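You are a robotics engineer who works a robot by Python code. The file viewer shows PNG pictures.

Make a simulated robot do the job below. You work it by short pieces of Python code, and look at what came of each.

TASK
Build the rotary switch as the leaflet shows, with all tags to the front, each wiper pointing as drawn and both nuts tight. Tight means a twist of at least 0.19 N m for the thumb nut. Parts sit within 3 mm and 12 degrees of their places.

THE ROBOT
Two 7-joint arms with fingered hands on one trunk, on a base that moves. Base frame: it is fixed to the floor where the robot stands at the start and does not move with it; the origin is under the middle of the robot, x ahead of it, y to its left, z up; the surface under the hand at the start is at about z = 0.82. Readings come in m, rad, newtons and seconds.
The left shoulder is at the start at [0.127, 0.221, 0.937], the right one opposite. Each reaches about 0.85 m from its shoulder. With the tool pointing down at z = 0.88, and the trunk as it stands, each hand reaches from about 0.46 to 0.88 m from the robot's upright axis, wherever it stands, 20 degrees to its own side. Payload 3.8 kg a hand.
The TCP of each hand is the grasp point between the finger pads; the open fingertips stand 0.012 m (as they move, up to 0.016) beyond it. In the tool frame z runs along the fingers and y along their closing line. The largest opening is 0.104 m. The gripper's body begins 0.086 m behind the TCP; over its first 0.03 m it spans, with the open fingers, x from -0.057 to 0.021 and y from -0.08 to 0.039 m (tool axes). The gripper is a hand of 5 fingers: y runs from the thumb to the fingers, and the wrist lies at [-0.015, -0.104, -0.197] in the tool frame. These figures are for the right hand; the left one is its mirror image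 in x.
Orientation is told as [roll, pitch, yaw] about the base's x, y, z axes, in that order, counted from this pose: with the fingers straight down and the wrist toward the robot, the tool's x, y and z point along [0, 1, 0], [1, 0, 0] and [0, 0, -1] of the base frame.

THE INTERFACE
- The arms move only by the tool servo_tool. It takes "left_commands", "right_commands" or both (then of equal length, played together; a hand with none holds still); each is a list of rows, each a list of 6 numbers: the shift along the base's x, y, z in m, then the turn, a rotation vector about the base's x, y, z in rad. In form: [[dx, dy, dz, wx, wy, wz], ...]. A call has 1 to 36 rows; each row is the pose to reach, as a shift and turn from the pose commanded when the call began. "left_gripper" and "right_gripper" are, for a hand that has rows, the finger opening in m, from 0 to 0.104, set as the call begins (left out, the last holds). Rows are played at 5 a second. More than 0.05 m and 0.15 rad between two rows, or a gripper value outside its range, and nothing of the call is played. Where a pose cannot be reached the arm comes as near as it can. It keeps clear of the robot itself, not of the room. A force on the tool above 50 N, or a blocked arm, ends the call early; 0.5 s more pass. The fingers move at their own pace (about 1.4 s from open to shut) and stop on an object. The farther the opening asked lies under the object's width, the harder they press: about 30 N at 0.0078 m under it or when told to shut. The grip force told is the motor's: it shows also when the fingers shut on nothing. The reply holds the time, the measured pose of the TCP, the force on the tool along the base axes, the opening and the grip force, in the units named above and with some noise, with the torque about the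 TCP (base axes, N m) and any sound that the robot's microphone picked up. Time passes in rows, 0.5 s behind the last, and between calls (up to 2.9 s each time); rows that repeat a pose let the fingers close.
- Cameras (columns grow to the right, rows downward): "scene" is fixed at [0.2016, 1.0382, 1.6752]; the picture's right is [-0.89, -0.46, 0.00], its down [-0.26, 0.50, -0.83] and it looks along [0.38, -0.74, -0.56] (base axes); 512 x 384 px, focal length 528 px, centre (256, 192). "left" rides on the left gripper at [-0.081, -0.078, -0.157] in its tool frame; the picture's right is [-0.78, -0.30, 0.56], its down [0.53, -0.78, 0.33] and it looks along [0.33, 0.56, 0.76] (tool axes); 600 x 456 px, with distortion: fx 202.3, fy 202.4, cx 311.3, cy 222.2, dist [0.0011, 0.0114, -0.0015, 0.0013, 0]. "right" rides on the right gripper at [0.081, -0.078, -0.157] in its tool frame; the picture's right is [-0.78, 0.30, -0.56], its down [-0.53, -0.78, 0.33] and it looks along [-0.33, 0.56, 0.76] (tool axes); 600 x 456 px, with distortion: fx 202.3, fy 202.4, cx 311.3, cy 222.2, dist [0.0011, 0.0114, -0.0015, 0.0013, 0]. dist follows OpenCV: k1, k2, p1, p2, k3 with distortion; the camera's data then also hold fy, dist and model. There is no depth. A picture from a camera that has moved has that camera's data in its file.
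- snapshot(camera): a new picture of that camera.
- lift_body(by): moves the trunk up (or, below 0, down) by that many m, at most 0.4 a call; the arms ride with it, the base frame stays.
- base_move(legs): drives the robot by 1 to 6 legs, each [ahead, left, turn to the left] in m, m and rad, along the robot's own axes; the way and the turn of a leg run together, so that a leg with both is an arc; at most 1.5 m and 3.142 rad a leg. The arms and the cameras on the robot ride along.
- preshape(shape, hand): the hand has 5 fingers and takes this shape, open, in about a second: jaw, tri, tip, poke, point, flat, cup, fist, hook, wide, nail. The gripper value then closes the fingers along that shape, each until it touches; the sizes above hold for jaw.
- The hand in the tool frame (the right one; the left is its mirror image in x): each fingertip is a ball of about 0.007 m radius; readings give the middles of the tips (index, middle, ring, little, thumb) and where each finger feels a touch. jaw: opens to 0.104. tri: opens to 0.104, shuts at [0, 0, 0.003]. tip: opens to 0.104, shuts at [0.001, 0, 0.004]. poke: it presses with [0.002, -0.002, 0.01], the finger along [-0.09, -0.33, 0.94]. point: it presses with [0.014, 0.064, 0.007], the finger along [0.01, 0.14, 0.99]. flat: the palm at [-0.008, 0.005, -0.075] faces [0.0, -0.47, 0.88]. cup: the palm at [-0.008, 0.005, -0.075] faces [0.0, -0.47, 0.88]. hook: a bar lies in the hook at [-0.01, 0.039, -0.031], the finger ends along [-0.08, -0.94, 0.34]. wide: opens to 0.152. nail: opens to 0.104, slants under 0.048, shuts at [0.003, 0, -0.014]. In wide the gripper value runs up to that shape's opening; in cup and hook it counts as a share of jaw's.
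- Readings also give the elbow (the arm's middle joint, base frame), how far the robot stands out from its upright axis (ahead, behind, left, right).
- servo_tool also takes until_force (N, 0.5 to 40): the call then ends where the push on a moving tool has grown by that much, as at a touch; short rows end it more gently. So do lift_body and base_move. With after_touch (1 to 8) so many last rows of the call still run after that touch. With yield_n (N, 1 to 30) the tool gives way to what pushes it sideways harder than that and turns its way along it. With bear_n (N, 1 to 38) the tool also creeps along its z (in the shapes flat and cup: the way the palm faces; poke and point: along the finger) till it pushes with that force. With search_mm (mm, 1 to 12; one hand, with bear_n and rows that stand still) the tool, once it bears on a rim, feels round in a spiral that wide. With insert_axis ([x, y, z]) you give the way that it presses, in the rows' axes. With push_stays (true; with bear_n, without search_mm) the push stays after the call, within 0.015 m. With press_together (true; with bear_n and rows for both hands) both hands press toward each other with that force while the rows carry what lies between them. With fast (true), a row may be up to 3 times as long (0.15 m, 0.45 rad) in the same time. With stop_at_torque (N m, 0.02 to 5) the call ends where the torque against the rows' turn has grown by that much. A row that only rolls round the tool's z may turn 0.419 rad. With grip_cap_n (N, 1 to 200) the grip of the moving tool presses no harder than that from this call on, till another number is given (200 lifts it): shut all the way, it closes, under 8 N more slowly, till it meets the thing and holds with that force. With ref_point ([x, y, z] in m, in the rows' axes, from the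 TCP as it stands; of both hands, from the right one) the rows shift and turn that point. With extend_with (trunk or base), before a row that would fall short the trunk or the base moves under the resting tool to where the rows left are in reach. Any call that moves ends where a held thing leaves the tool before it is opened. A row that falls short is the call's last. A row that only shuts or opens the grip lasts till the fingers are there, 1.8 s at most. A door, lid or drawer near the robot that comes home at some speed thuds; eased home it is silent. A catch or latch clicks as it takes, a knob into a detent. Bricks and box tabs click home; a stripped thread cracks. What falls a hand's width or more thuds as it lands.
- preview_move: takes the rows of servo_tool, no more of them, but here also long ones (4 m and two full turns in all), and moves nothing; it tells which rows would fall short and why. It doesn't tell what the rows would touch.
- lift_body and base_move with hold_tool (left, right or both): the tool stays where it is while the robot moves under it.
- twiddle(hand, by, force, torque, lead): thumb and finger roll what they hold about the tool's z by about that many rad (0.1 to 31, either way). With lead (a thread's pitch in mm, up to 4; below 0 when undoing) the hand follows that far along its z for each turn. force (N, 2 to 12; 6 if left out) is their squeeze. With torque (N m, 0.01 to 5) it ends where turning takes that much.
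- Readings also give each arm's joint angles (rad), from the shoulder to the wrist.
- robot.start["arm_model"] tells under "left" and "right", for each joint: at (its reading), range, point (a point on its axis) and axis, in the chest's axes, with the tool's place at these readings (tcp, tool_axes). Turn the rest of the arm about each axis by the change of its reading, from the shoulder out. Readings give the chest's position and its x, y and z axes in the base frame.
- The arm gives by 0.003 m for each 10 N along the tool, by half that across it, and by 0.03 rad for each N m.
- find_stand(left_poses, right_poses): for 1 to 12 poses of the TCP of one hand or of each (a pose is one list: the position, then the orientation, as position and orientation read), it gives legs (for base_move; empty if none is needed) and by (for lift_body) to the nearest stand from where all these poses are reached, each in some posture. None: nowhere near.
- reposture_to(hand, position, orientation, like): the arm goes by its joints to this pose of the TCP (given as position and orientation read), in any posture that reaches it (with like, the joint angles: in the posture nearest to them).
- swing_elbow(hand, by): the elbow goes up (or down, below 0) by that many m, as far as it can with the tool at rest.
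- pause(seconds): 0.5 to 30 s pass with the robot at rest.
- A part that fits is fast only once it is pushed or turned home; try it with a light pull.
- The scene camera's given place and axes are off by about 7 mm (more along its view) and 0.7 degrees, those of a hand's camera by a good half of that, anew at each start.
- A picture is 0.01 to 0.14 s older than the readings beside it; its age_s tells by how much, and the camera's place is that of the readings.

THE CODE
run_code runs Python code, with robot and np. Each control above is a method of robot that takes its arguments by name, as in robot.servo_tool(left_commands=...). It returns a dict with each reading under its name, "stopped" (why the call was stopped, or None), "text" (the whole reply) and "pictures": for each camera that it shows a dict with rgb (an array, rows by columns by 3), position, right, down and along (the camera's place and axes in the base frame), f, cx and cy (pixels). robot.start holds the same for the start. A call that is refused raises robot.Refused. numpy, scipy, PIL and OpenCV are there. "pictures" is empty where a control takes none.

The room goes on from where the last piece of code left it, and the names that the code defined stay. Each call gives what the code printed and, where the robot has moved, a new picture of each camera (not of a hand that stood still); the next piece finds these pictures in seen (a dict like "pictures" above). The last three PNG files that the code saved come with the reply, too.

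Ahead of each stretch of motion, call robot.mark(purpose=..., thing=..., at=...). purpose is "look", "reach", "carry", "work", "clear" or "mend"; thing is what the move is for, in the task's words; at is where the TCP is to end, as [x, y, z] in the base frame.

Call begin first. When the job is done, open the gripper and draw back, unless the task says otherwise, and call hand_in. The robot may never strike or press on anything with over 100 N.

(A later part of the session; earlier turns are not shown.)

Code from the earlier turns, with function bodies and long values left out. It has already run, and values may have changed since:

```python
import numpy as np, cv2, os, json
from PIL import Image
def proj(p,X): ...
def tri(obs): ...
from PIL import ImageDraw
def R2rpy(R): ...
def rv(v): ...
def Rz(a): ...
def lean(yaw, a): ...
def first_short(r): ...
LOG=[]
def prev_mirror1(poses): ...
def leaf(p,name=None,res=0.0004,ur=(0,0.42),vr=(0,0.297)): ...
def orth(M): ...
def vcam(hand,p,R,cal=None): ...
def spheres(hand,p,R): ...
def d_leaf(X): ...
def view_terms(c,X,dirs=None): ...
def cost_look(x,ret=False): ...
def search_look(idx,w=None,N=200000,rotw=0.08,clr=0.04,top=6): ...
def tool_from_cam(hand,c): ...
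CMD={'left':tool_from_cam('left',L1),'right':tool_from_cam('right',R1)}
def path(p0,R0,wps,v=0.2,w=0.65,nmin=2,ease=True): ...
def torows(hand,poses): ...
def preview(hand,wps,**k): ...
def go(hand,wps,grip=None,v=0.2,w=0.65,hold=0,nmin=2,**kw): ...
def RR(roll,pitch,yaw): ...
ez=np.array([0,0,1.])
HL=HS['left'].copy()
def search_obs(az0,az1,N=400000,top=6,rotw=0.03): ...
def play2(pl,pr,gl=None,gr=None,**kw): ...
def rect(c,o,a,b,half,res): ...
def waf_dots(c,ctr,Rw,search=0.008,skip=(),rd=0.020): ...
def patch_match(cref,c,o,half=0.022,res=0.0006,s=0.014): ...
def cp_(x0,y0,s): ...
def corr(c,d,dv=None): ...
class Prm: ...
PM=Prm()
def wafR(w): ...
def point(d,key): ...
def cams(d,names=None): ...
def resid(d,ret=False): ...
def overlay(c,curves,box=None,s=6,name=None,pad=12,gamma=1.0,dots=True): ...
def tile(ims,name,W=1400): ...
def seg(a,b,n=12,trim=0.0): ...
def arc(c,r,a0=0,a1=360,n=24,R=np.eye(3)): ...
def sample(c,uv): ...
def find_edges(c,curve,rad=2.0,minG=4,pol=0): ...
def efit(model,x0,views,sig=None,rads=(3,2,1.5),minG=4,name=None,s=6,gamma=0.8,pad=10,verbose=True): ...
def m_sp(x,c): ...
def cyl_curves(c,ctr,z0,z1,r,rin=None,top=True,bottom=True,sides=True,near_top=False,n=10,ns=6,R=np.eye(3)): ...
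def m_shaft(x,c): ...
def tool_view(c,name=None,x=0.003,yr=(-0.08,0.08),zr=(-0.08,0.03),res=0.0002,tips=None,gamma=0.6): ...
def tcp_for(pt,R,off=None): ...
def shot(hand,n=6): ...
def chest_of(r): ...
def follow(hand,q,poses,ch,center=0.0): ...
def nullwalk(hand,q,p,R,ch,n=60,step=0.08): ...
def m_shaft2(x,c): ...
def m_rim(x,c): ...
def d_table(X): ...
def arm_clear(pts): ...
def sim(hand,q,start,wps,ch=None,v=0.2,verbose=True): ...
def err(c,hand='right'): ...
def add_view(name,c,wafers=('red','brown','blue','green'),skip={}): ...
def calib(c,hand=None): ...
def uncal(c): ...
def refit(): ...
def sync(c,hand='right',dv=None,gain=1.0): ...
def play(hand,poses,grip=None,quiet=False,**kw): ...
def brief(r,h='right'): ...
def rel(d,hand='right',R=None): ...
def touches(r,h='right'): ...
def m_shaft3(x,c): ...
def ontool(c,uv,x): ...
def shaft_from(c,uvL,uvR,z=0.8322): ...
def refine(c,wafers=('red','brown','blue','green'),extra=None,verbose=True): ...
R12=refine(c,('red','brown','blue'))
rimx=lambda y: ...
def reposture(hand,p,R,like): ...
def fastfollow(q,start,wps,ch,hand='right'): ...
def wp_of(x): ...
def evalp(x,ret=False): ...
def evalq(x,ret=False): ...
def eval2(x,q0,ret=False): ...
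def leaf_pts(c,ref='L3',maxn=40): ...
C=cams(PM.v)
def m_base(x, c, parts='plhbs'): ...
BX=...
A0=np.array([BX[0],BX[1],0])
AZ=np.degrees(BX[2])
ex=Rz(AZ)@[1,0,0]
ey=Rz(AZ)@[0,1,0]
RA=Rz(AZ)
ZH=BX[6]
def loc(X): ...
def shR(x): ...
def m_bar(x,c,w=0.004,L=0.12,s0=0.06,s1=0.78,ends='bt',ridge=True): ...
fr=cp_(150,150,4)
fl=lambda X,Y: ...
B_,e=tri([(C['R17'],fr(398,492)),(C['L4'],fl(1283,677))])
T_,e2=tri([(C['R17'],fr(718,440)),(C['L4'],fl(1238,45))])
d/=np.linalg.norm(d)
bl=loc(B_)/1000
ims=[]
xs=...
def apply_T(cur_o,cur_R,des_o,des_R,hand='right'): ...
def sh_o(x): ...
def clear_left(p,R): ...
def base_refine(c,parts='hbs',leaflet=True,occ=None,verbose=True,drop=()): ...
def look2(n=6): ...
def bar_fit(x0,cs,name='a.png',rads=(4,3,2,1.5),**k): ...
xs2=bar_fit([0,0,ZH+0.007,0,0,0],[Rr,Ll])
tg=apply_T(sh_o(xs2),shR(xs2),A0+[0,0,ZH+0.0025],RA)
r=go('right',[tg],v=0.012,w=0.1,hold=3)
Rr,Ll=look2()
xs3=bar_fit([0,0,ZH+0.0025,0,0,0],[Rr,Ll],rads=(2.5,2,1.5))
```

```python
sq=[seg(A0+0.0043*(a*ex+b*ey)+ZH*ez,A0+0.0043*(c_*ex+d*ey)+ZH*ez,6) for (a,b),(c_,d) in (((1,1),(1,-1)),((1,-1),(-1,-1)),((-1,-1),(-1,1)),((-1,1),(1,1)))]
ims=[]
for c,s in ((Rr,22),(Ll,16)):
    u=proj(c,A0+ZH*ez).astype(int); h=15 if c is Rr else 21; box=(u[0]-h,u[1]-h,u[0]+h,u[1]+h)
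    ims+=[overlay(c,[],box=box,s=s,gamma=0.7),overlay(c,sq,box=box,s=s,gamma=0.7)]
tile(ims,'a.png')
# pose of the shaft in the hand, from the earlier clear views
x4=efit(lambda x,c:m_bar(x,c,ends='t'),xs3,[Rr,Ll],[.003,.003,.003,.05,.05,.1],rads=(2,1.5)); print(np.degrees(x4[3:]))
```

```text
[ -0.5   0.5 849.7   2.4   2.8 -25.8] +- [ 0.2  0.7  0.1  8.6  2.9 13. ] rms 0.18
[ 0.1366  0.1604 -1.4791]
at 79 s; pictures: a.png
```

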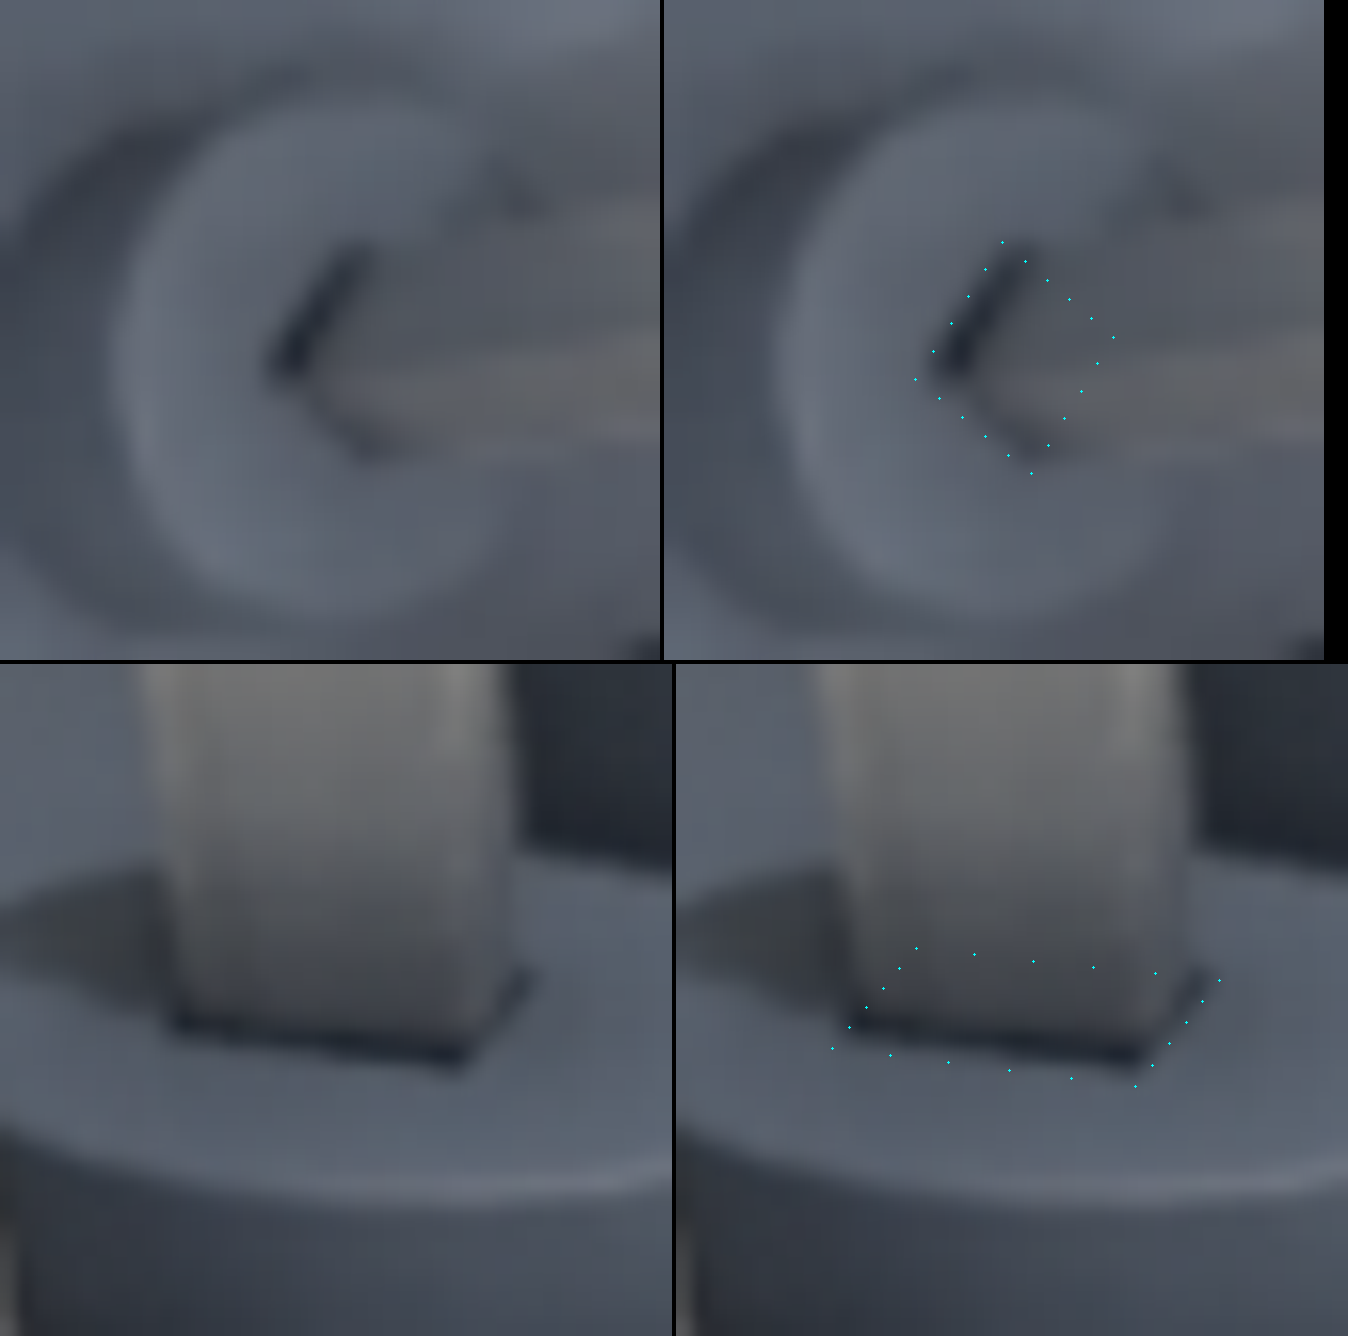

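```python
d0=0.0005*ex-0.0004*ey
z_before=CMD['right'][0][2]
r=go('right',[rel(d0+[0,0,-0.0003]),rel(d0+[0,0,-0.020])],v=0.007,until_force=2.0)
print('went down',z_before-CMD['right'][0][2],touches(r))
Rr,Ll=look2(4)
x5=bar_fit([0,0,ZH+0.002-(z_before-CMD['right'][0][2]),0,0,0],[Rr,Ll],rads=(3,2,1.5),ends='t',s0=0.2)
```

```text
t 80.8 p [641.5 150.5 943.1] cmd [639.4 149.1 943.1] F [0.6, 0.7, -1.2] T [0.0, 0.0, 0.02] w 0.0031 g 5.2 elb [ 0.58 -0.19  1.09]
    idx [  4.6   7.2 -12.8] thumb [  3.2 -12.1 -15.2] touch [[0.0023, 0.0026, -0.0121], None, None, None, [0.0009, -0.0068, -0.0113]]
    >> stopped in row 7 (right hand): the force on the tool changed by as much as was asked; the commanded pose now lies on the row's line, as far along as the tool got
went down 0.003293928141942737 [array([640.3, 156.4, 954.2]), None, None, None, array([632.8, 150.6, 953. ])]
refine n 18 [ 0.2 -0.3 -2.2  0.4  1.9 -0.9] rms 0.09
refine n 29 [ 1.2 -0.6  0.6 -0.2 -0.1 -1.4] rms 0.06
[ -0.1   0.2 847.5  11.   10.8 -65.9] +- [ 0.2  0.7  0.1  8.3  3.  13.1] rms 0.18
tilt/turn deg [ 0.6  0.6 -3.8]
at 81 s; pictures: scene, a.png
```

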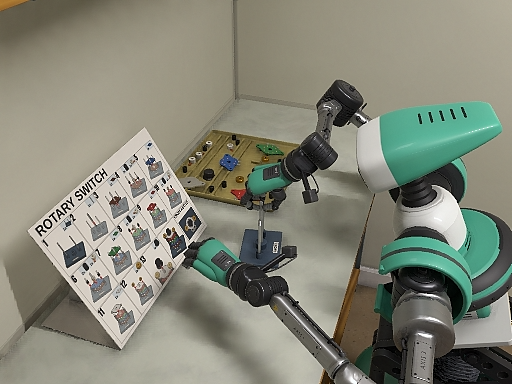

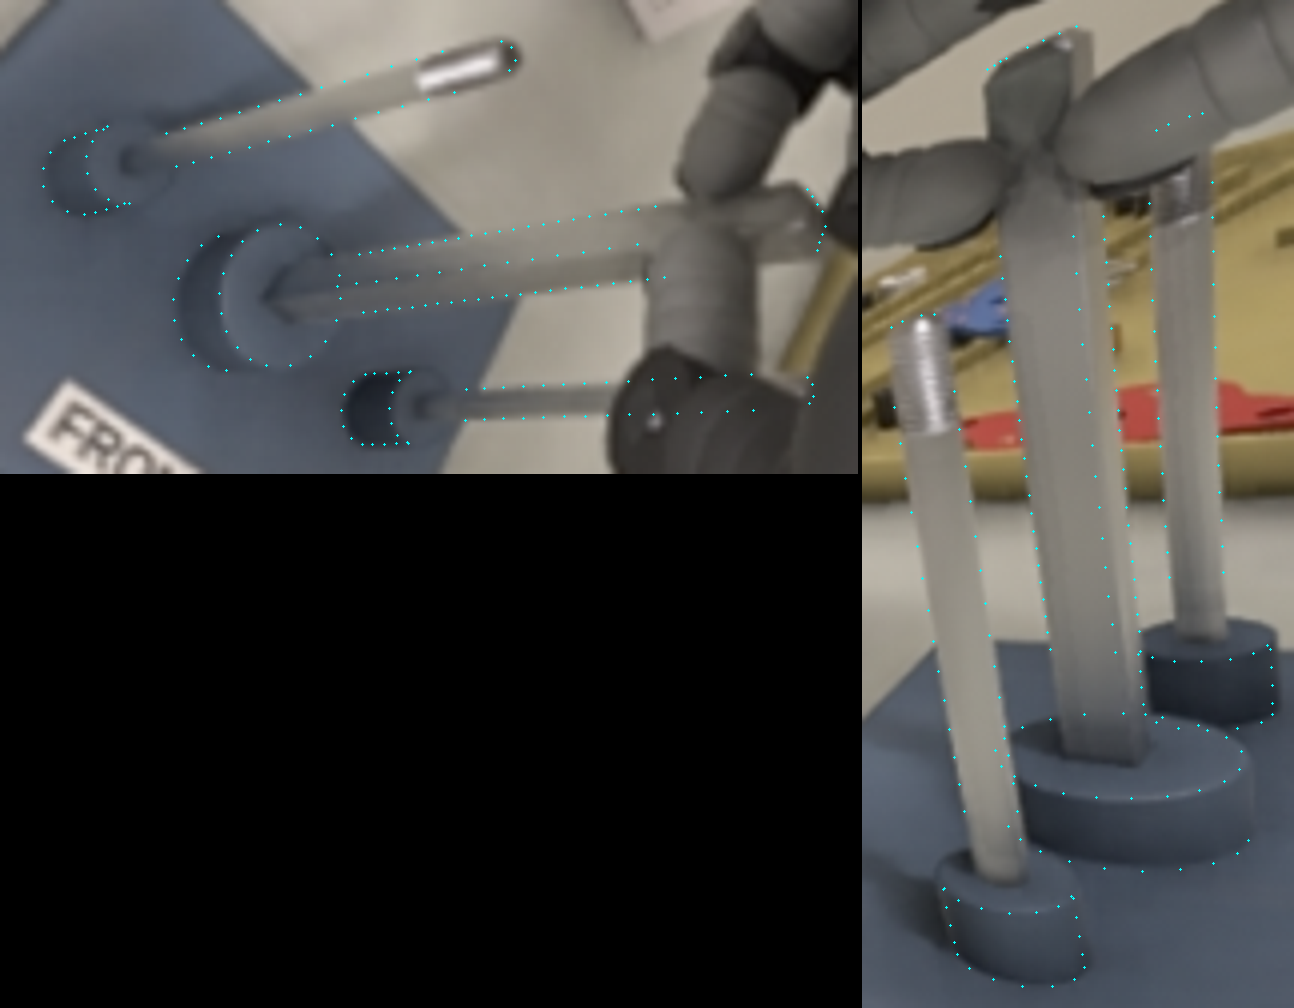

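```python
z_before=CMD['right'][0][2]
r=go('right',[rel([0,0,-0.018])],v=0.007,until_force=3.0)
print('went down',z_before-CMD['right'][0][2],touches(r))
Rr,Ll=look2(4)
x5=bar_fit([0,0,x5[2]-(z_before-CMD['right'][0][2]),0,0,0],[Rr,Ll],rads=(3,2,1.5),ends='t',s0=0.2)
```

```text
t 83.7 p [641.5 148.9 931.6] cmd [639.4 149.1 931.6] F [-0.6, -0.7, 0.3] T [0.0, 0.0, -0.03] w 0.0038 g 2.5 elb [ 0.58 -0.19  1.08]
    idx [  3.7   6.4 -12.9] thumb [  1.9 -12.5 -14.9] touch [[0.0011, 0.0021, -0.0114], None, None, None, [0.0011, -0.0062, -0.012]]
    >> stopped in row 12 (right hand): the force on the tool changed by as much as was asked; the commanded pose now lies on the row's line, as far along as the tool got
went down 0.011500000000000066 [array([640.5, 153.4, 942.3]), None, None, None, array([633.1, 149.6, 942.2])]
refine n 19 [ 0.9  0.4 -0.8  0.3  1.8  0.2] rms 0.1
refine n 29 [ 1.2 -0.6  0.7 -0.1 -0.1 -1.5] rms 0.07
[ -0.7   2.1 836.6  25.7  10.9 -77.1] +- [ 0.2  0.6  0.1  6.6  2.6 13.3] rms 0.18
tilt/turn deg [ 1.5  0.6 -4.4]
at 84 s; pictures: scene, right, a.png
```

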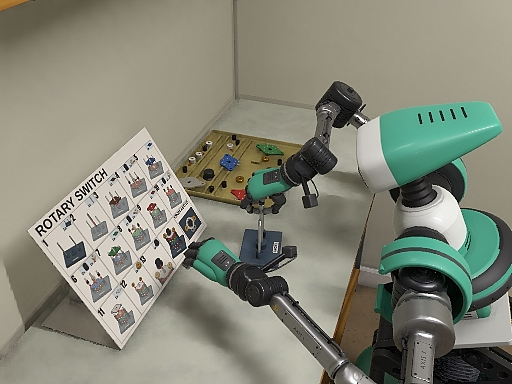

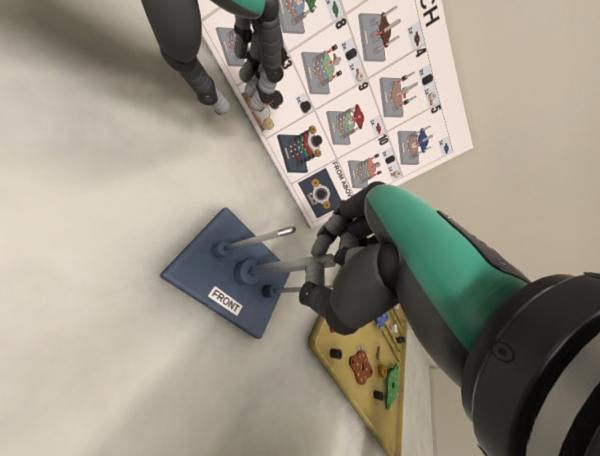

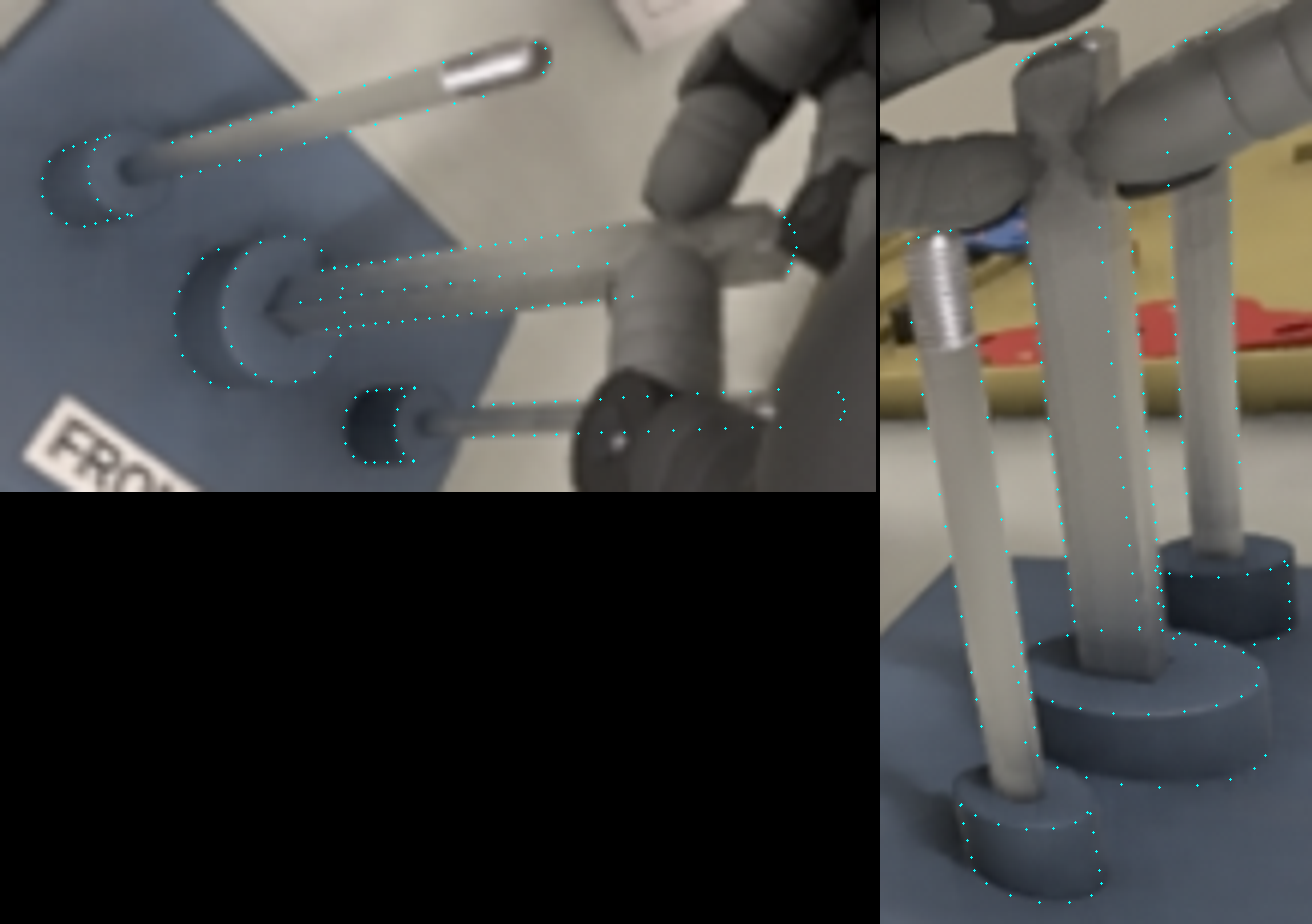

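```python
robot.mark(purpose='clear',thing='the shaft',at=list(CMD['right'][0]+[0,0,0.04]))
r=play('right',[CMD['right']]*3,grip=0.016,grip_cap_n=8)
r=go('right',[(A0+[0,0,0.985],lean(AZ+10,0))],grip=0.056,v=0.06,w=0.3,hold=2)
Rr,Ll=look2(6); err(Rr)
x6=bar_fit([0,0,0.835,0,0,0],[Rr,Ll],rads=(3,2,1.5),ends='t',s0=0.2,s1=0.95,name='b.png')
overlay(Ll,[],box=(420,0,600,170),s=7,name='a.png',gamma=0.8)
```

```text
t 85.5 p [640.3 148.8 932.5] cmd [639.4 149.1 931.6] F [-0.18, -0.06, 1.57] T [-0.02, 0.01, 0.01] w 0.0163 g 0.1 elb [ 0.58 -0.19  1.08]
    idx [  2.9  15.9 -12.8] thumb [  1.8 -15.9 -15.6] touch [None, [-0.0071, 0.0029, -0.0244], None, None, None]
t 87.6 p [635.3 148.9 983.3] cmd [635.6 150.3 985. ] F [-0.37, 0.28, -0.22] T [-0.04, -0.02, -0.02] w 0.0558 g 0.1 elb [ 0.59 -0.22  1.07]
    idx [ 0.3 35.4 -7.8] thumb [  0.2 -35.6  -9.3] touch None
refine n 18 [ 0.6 -0.3 -0.1  0.3  0.2 -0.6] rms 0.08
refine n 29 [ 1.  -0.7  1.   0.  -0.2 -1.4] rms 0.06
pose err mm [ 0.4 -0.7 -0.9] deg [-0.25  0.16 -0.06]
[  1.3  -1.  835.4 -12.2 -18.2 -90.9] +- [ 0.3  0.8  0.2  9.3  3.4 16.8] rms 0.18
tilt/turn deg [-0.7 -1.  -5.2]
at 88 s; pictures: scene, right, b.png, a.png
```

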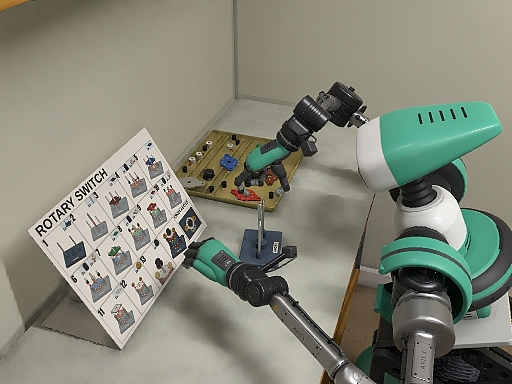

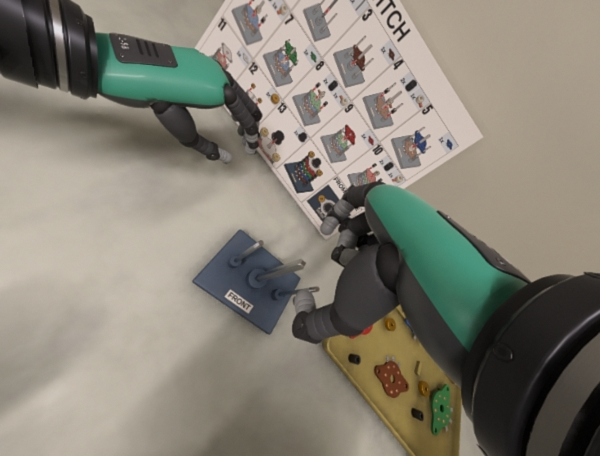

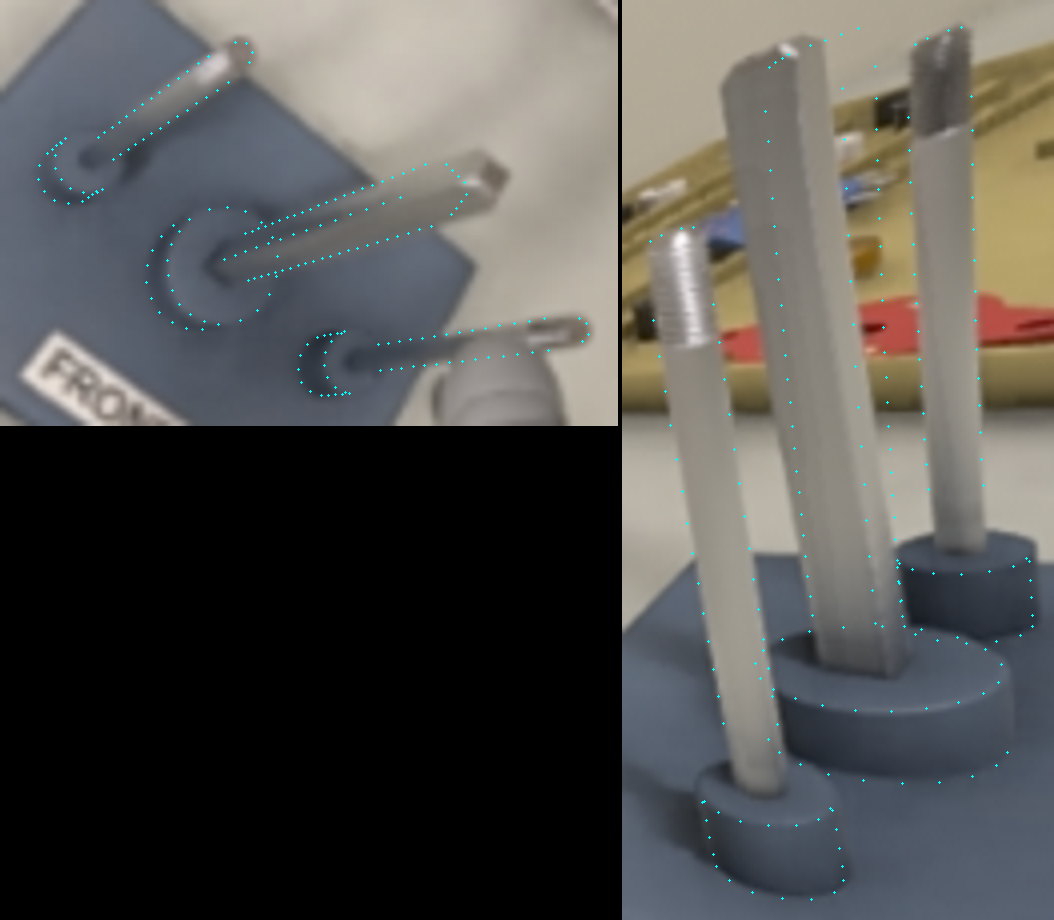

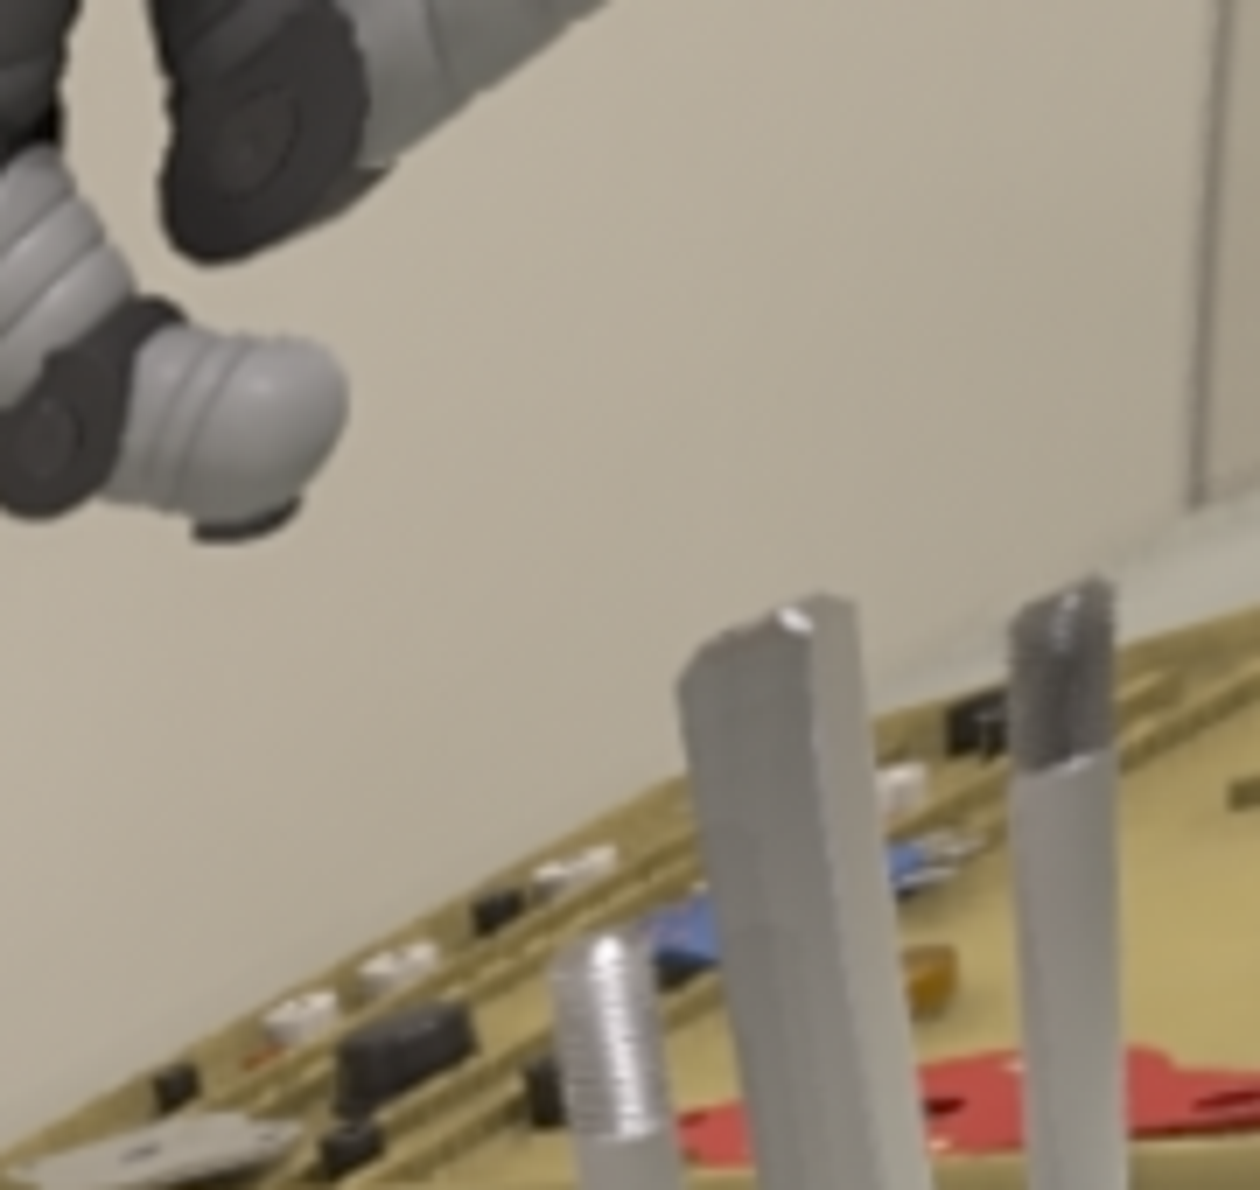

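```python
def top_guess(cs,uvs):
    T_,e=tri(list(zip(cs,uvs))); d=RA.T@(T_-(A0+[0,0,0.841])); d/=np.linalg.norm(d); print('top',loc(T_),e); return [-d[0]*0.006,-d[1]*0.006,T_[2]-0.12,-d[1],d[0],0]
x0=top_guess([Rr,Ll],[np.array([301.5,263.5]),cp_(420,0,7)(772,635)])
x6=bar_fit(x0,[Rr,Ll],rads=(3,2,1.5),ends='t',s0=0.15,s1=0.95,name='b.png'); print('top',loc(sh_o(x6)+shR(x6)@[0,0,0.12]))
# wafer shape from the closest views
w=PM.v['red']; Rw=wafR(w)
ims=[]
for c in (C['R3'],R12):
    im,val,W=rect(c,w[:3],Rw[:,0],-Rw[:,1],0.052,0.00015); I=Image.fromarray(np.clip(im,0,255).astype(np.uint8)[60:-100]); d=ImageDraw.Draw(I)
    for gx in np.arange(-0.05,0.051,0.01):
        for gy in np.arange(-0.04,0.041,0.01):
            u,v=(gx+0.052)/0.00015,(gy+0.052)/0.00015-60; d.ellipse([u-1,v-1,u+1,v+1],fill=(0,255,255))
    ims.append(I)
tile(ims,'a.png',W=1500)
def m_waf(x,c):
    # x: z_top, thickness, R, r_centre, r_hole, r_ear
    o=np.array([w[0],w[1],0])+x[6]*Rw[:,0]+x[7]*Rw[:,1]; v=Rw.T@(c['position']-o); az=np.degrees(np.arctan2(v[1],v[0])); out=[]
    zt=x[0]*ez; zb=(x[0]-x[1])*ez
    out+=[arc(o+zt,x[2],215,325,16,Rw)]
    if v[1]<-0.03: out+=[arc(o+zb,x[2],max(215,az%360-50),min(325,az%360+50),16,Rw)]
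    out+=[arc(o+zt,x[3],0,360,16,Rw),arc(o+zb,x[3],az+130,az+230,8,Rw)]
    for s in (1,-1): out+=[arc(o+zt+s*0.04*Rw[:,0],x[4],0,360,10,Rw),arc(o+zt+s*0.04*Rw[:,0],x[5],(0 if s>0 else 180)-50,(0 if s>0 else 180)+50,6,Rw)]
    return out
WF=efit(m_waf,[w[2]-0.0005,0.0025,0.028,0.0065,0.0035,0.008,0,0],[C['R3'],R12],[.002,.002,.002,.002,.002,.002,.002,.002],rads=(1.5,1.2,1.0),name='c.png',s=5,pad=4)
```

```text
top [  5.3  -5.2 955. ] [array([-0.1,  0.3]), array([-0.7,  0.1])]
[  -1.     2.1  837.    57.    52.8 -127.2] +- [ 0.2  0.6  0.1  5.9  2.3 13.2] rms 0.23
tilt/turn deg [ 3.3  3.  -7.3]
top [  5.4  -4.7 956.7]
[826.2   3.7  28.1   6.3   3.3   8.2   1.4   0.8] +- [0.1 0.1 0.1 0.1 0.  0.1 0.1 0.1] rms 0.15
at 88 s; pictures: b.png, a.png, c.png
```

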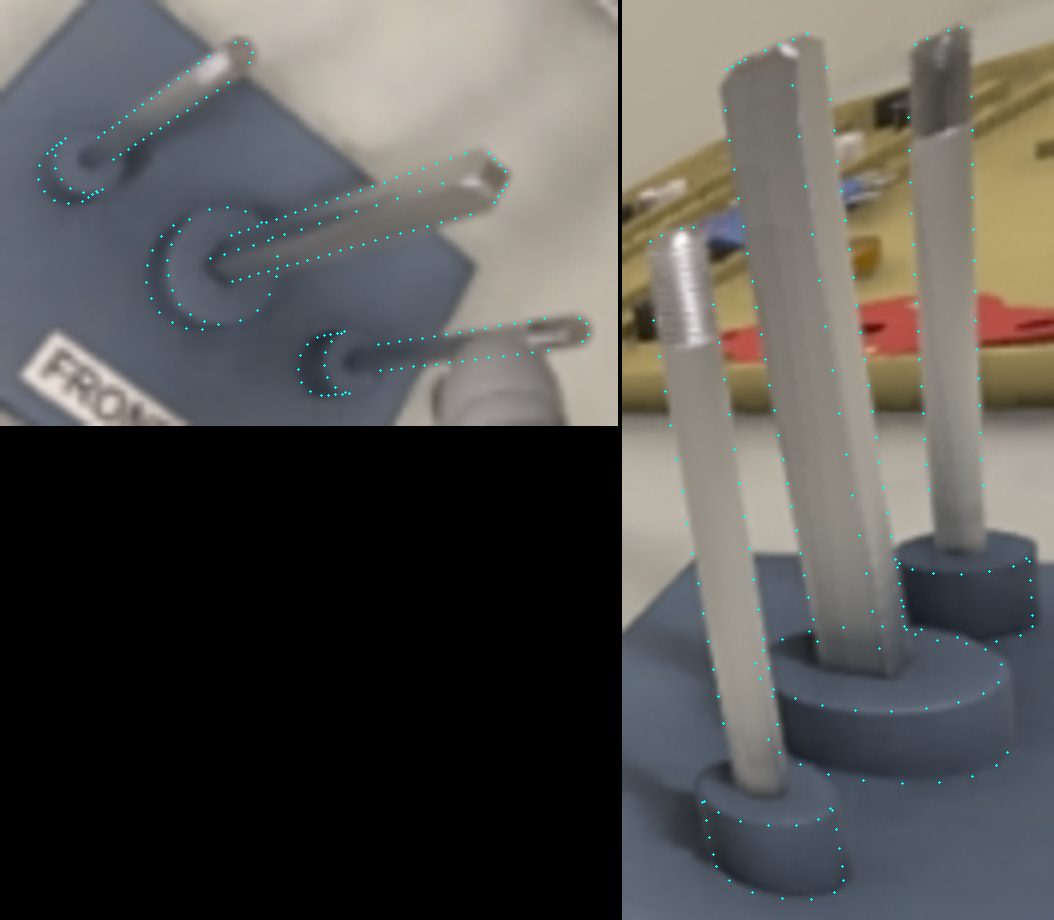

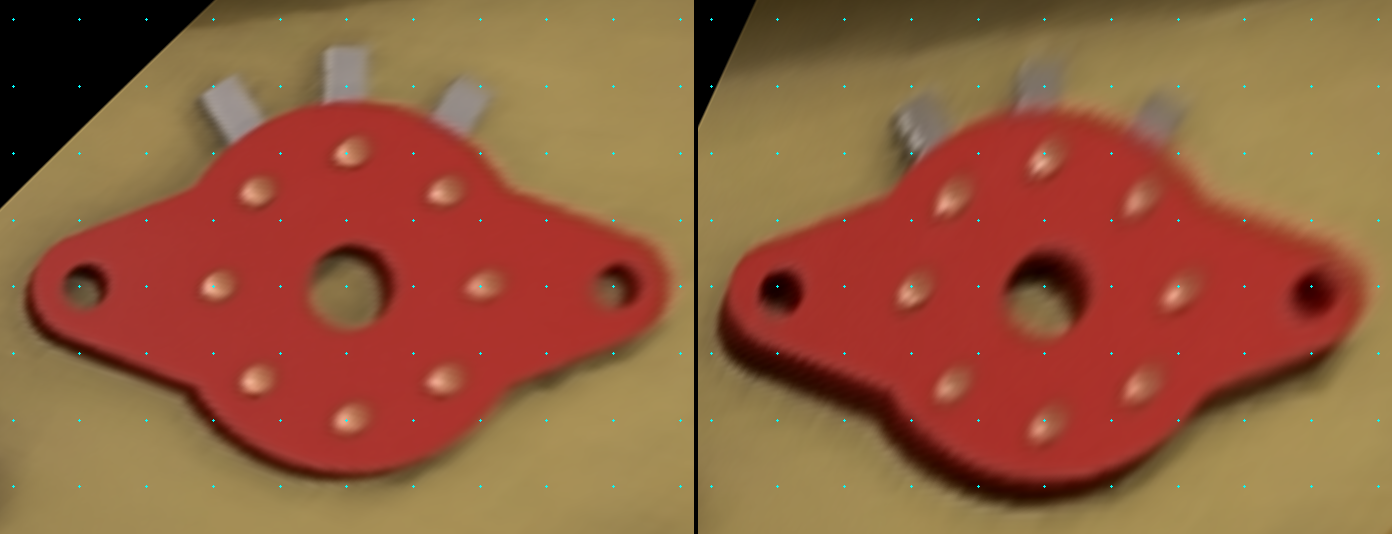

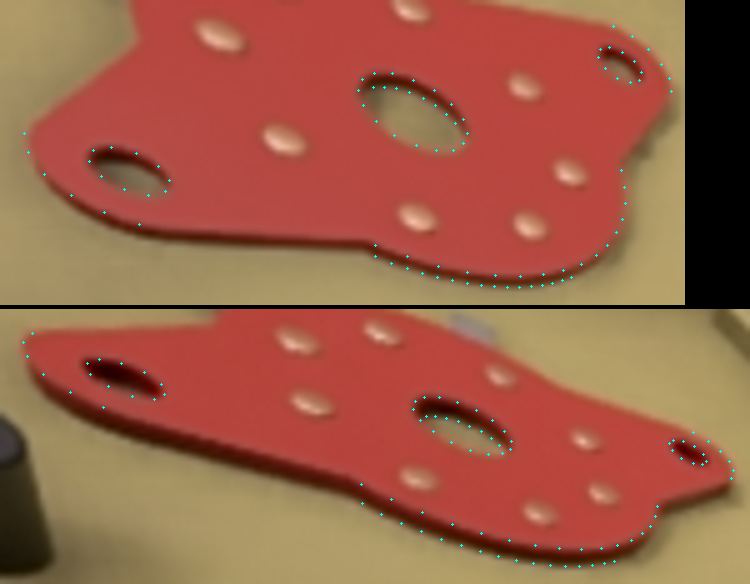

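```python
qnow=np.array(LOG[-1]['right_joint angles']); ch=chest_of(LOG[-1]); print(qnow)
wb=PM.v['brown']; tagb=np.degrees(wb[3])+90; print(tagb, AZ+180-tagb)
pb=np.array([wb[0],wb[1],0.823])
for off in (46,40,32,-32,-40,-46):
    y0=tagb+off-(180 if off>0 else 0); y1=y0+AZ+180-tagb
    print('offset',off,'pick',round(y0),'place',round(y1))
    sim('right',qnow,CMD['right'],[(pb+[0,0,0.08],lean(y0,0)),(pb,lean(y0,0)),(pb+[0,0.03,0.1],lean(y0+20,0)),(A0+[0,0,0.965],lean(y1,0)),(A0+[0,0,0.93],lean(y1,0))])
```

```text
[ 2.45   0.342 -1.276  1.784  1.501 -1.632  1.122]
27.197947043458576 173.3632501630179
offset 46 pick -107 place 67
    [ 0.759 -0.153  0.903] q [ 2.86  0.47 -2.34  1.48  2.05 -2.01  2.64] elbow [ 0.54 -0.28  1.13] clear 0.107 limit 0.00 err 0.0000
    [ 0.759 -0.153  0.823] q [ 2.76  0.5  -2.38  1.58  2.01 -1.86  2.75] elbow [ 0.55 -0.28  1.1 ] clear 0.115 limit 0.02 err 0.0000
    [ 0.759 -0.123  0.923] q [ 2.91  0.46 -2.26  1.56  1.94 -1.95  2.4 ] elbow [ 0.53 -0.27  1.14] clear 0.116 limit 0.06 err 0.0000
    [0.636 0.15  0.965] q [ 2.63  0.5  -1.59  1.79  1.95 -1.12  0.38] elbow [ 0.56 -0.27  1.1 ] clear 0.113 limit 0.00 err 0.0000
    [0.636 0.15  0.93 ] q [ 2.6   0.52 -1.63  1.86  1.89 -1.05  0.42] elbow [ 0.57 -0.28  1.09] clear 0.112 limit 0.35 err 0.0000
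offset 40 pick -113 place 61
    [ 0.759 -0.153  0.903] q [ 2.87  0.43 -2.39  1.43  2.13 -2.01  2.7 ] elbow [ 0.54 -0.27  1.13] clear 0.108 limit 0.00 err 0.0000
    [ 0.759 -0.153  0.823] q [ 2.77  0.46 -2.43  1.54  2.09 -1.85  2.8 ] elbow [ 0.56 -0.27  1.11] clear 0.115 limit 0.03 err 0.0000
    [ 0.759 -0.123  0.923] q [ 2.91  0.41 -2.32  1.51  2.01 -1.95  2.46] elbow [ 0.53 -0.26  1.14] clear 0.116 limit 0.05 err 0.0000
    [0.636 0.15  0.965] q [ 2.66  0.49 -1.6   1.81  1.9  -1.13  0.52] elbow [ 0.56 -0.27  1.1 ] clear 0.114 limit 0.00 err 0.0000
    [0.636 0.15  0.93 ] q [ 2.63  0.51 -1.65  1.88  1.84 -1.06  0.56] elbow [ 0.56 -0.27  1.09] clear 0.113 limit 0.31 err 0.0000
offset 32 pick -121 place 53
    [ 0.759 -0.153  0.903] q [ 2.87  0.38 -2.47  1.36  2.24 -2.01  2.78] elbow [ 0.54 -0.25  1.13] clear 0.108 limit 0.00 err 0.0000
    [ 0.759 -0.153  0.823] q [ 2.78  0.4  -2.5   1.47  2.21 -1.84  2.87] elbow [ 0.56 -0.26  1.11] clear 0.116 limit 0.03 err 0.0000
    [ 0.759 -0.123  0.923] q [ 2.92  0.35 -2.39  1.44  2.12 -1.96  2.53] elbow [ 0.53 -0.24  1.15] clear 0.116 limit 0.04 err 0.0000
    [0.636 0.15  0.965] q [ 2.7   0.48 -1.63  1.83  1.85 -1.15  0.7 ] elbow [ 0.55 -0.27  1.11] clear 0.116 limit 0.00 err 0.0001
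    [0.636 0.15  0.93 ] q [ 2.67  0.49 -1.67  1.9   1.78 -1.09  0.75] elbow [ 0.56 -0.27  1.1 ] clear 0.114 limit 0.27 err 0.0000
offset -32 pick -5 place 169
    [ 0.759 -0.153  0.903] q [ 2.29  1.17 -1.38  2.08  1.3  -1.65  1.1 ] elbow [ 0.5  -0.43  0.98] clear 0.095 limit 0.33 err 0.0000
    [ 0.759 -0.153  0.823] q [ 2.16  1.25 -1.48  2.19  1.16 -1.5   1.19] elbow [ 0.49 -0.44  0.96] clear 0.072 limit 0.33 err 0.0000
    [ 0.759 -0.123  0.923] q [ 2.3   1.15 -1.34  2.01  1.44 -1.51  0.78] elbow [ 0.51 -0.42  0.99] clear 0.074 limit 0.34 err 0.0000
    [0.636 0.15  0.965] q [ 2.31  0.   -1.3   0.92  2.38 -2.01 -1.48] elbow [ 0.59 -0.12  1.03] clear 0.087 limit 0.00 err 0.0000
    [0.636 0.15  0.93 ] q [ 2.25  0.05 -1.33  1.03  2.35 -1.94 -1.49] elbow [ 0.6  -0.13  1.02] clear 0.092 limit 0.02 err 0.0000
offset -40 pick -13 place 161
    [ 0.759 -0.153  0.903] q [ 2.32  1.13 -1.42  2.07  1.27 -1.73  1.25] elbow [ 0.51 -0.42  0.99] clear 0.098 limit 0.27 err 0.0000
    [ 0.759 -0.153  0.823] q [ 2.2   1.2  -1.51  2.18  1.13 -1.59  1.34] elbow [ 0.5  -0.43  0.96] clear 0.077 limit 0.30 err 0.0000
    [ 0.759 -0.123  0.923] q [ 2.33  1.12 -1.37  2.02  1.39 -1.58  0.93] elbow [ 0.51 -0.42  0.99] clear 0.080 limit 0.34 err 0.0000
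    [0.636 0.15  0.965] q [ 2.23  0.04 -1.16  1.01  2.25 -1.97 -1.3 ] elbow [ 0.6  -0.13  1.01] clear 0.088 limit 0.04 err 0.0000
    [0.636 0.15  0.93 ] q [ 2.16  0.08 -1.18  1.11  2.23 -1.91 -1.31] elbow [ 0.61 -0.14  0.99] clear 0.086 limit 0.06 err 0.0000
offset -46 pick -19 place 155
    [ 0.759 -0.153  0.903] q [ 2.34  1.1  -1.44  2.06  1.26 -1.79  1.36] elbow [ 0.52 -0.41  0.99] clear 0.099 limit 0.22 err 0.0000
    [ 0.759 -0.153  0.823] q [ 2.22  1.16 -1.54  2.17  1.13 -1.66  1.45] elbow [ 0.51 -0.42  0.97] clear 0.081 limit 0.24 err 0.0000
    [ 0.759 -0.123  0.923] q [ 2.35  1.09 -1.4   2.03  1.36 -1.63  1.05] elbow [ 0.52 -0.41  1.  ] clear 0.084 limit 0.35 err 0.0000
    [0.636 0.15  0.965] q [ 2.22  0.08 -1.16  1.07  2.25 -1.9  -1.21] elbow [ 0.61 -0.14  1.01] clear 0.088 limit 0.11 err 0.0000
    [0.636 0.15  0.93 ] q [ 2.15  0.12 -1.18  1.16  2.22 -1.84 -1.21] elbow [ 0.61 -0.15  0.99] clear 0.085 limit 0.13 err 0.0000
at 88 s; pictures: none, as the robot has not moved
```

```python
OFFB=48; y0=tagb+OFFB-180; Rp=lean(y0,0)
NAIL56=np.array([0.0003,-0.0001,-0.0085])
hov=np.array([wb[0],wb[1],0.848])
wps=[(np.array([0.69,0.06,0.975]),lean(5,0)),(np.array([0.745,-0.09,0.885]),lean(-65,0)),(hov,Rp)]
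q=qnow
for x in follow('right',qnow,path(*CMD['right'],wps),ch)[::2]: print(x[0].round(2),round(x[1],4),x[2][3].round(2))
r=preview('right',wps+[(hov-[0,0,0.028],Rp)])
if 'every row' in r['text']:
    robot.mark(purpose='reach',thing='the brown wafer',at=[float(wb[0]),float(wb[1]),0.823])
    r=go('right',wps,hold=2)
    print(r['right_joint angles'])
    Rr=refine(shot('right'),('red','green','blue')); err(Rr)
    d=waf_dots(Rr,wb[:3],wafR(wb)); print({j:(uv-proj(Rr,point(PM.v,('brown',j)))).round(1).tolist() for j,uv in d.items()})
    overlay(Rr,[np.array([point(PM.v,('brown',j)) for j in range(8)])],box=(180,160,420,370),s=5,name='a.png',gamma=0.7)
```

```text
[ 2.45  0.36 -1.28  1.79  1.49 -1.64  1.15] 0.0 [ 0.59 -0.23  1.07]
[ 2.46  0.46 -1.32  1.83  1.47 -1.72  1.26] 0.0 [ 0.58 -0.26  1.06]
[ 2.48  0.54 -1.37  1.86  1.44 -1.81  1.41] 0.0 [ 0.58 -0.28  1.06]
[ 2.48  0.58 -1.42  1.87  1.42 -1.9   1.59] 0.0 [ 0.58 -0.29  1.06]
[ 2.47  0.61 -1.48  1.88  1.4  -1.99  1.77] 0.0 [ 0.58 -0.3   1.05]
[ 2.52  0.63 -1.62  1.86  1.46 -2.01  1.97] 0.0 [ 0.57 -0.3   1.06]
[ 2.59  0.63 -1.78  1.83  1.54 -2.01  2.17] 0.0 [ 0.56 -0.31  1.07]
[ 2.63  0.62 -1.92  1.77  1.63 -2.01  2.35] 0.0 [ 0.56 -0.31  1.08]
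[ 2.66  0.61 -2.03  1.7   1.73 -2.01  2.51] 0.0 [ 0.56 -0.3   1.08]
[ 2.68  0.59 -2.14  1.62  1.83 -2.01  2.67] 0.0 [ 0.56 -0.3   1.08]
[ 2.68  0.58 -2.18  1.57  1.89 -2.01  2.74] 0.0001 [ 0.56 -0.3   1.08]
21 rows: every row is in reach
t 92.3 p [ 758.7 -152.7  848.3] cmd [ 759.1 -153.3  848. ] F [0.19, -0.02, -0.18] T [0.01, 0.0, 0.0] w 0.0558 g 0.0 elb [ 0.56 -0.3   1.08]
    idx [ 0.3 35.4 -7.8] thumb [  0.2 -35.6  -9.3] touch None
[2.69, 0.583, -2.182, 1.573, 1.897, -2.011, 2.738]
refine n 18 [-1.  -2.2 -0.7  0.9 -1.   1.4] rms 0.17
pose err mm [-0.3 -0.4  0.2] deg [0.18 0.19 0.1 ]
{0: [-0.3, -0.4], 1: [-0.5, -0.2], 2: [-0.3, 0.2], 3: [-0.4, 0.1], 4: [-0.3, 0.1], 5: [-0.2, -0.0], 6: [-0.3, -0.0], 7: [-0.2, -0.3]}
at 92 s; pictures: scene, right, a.png
```

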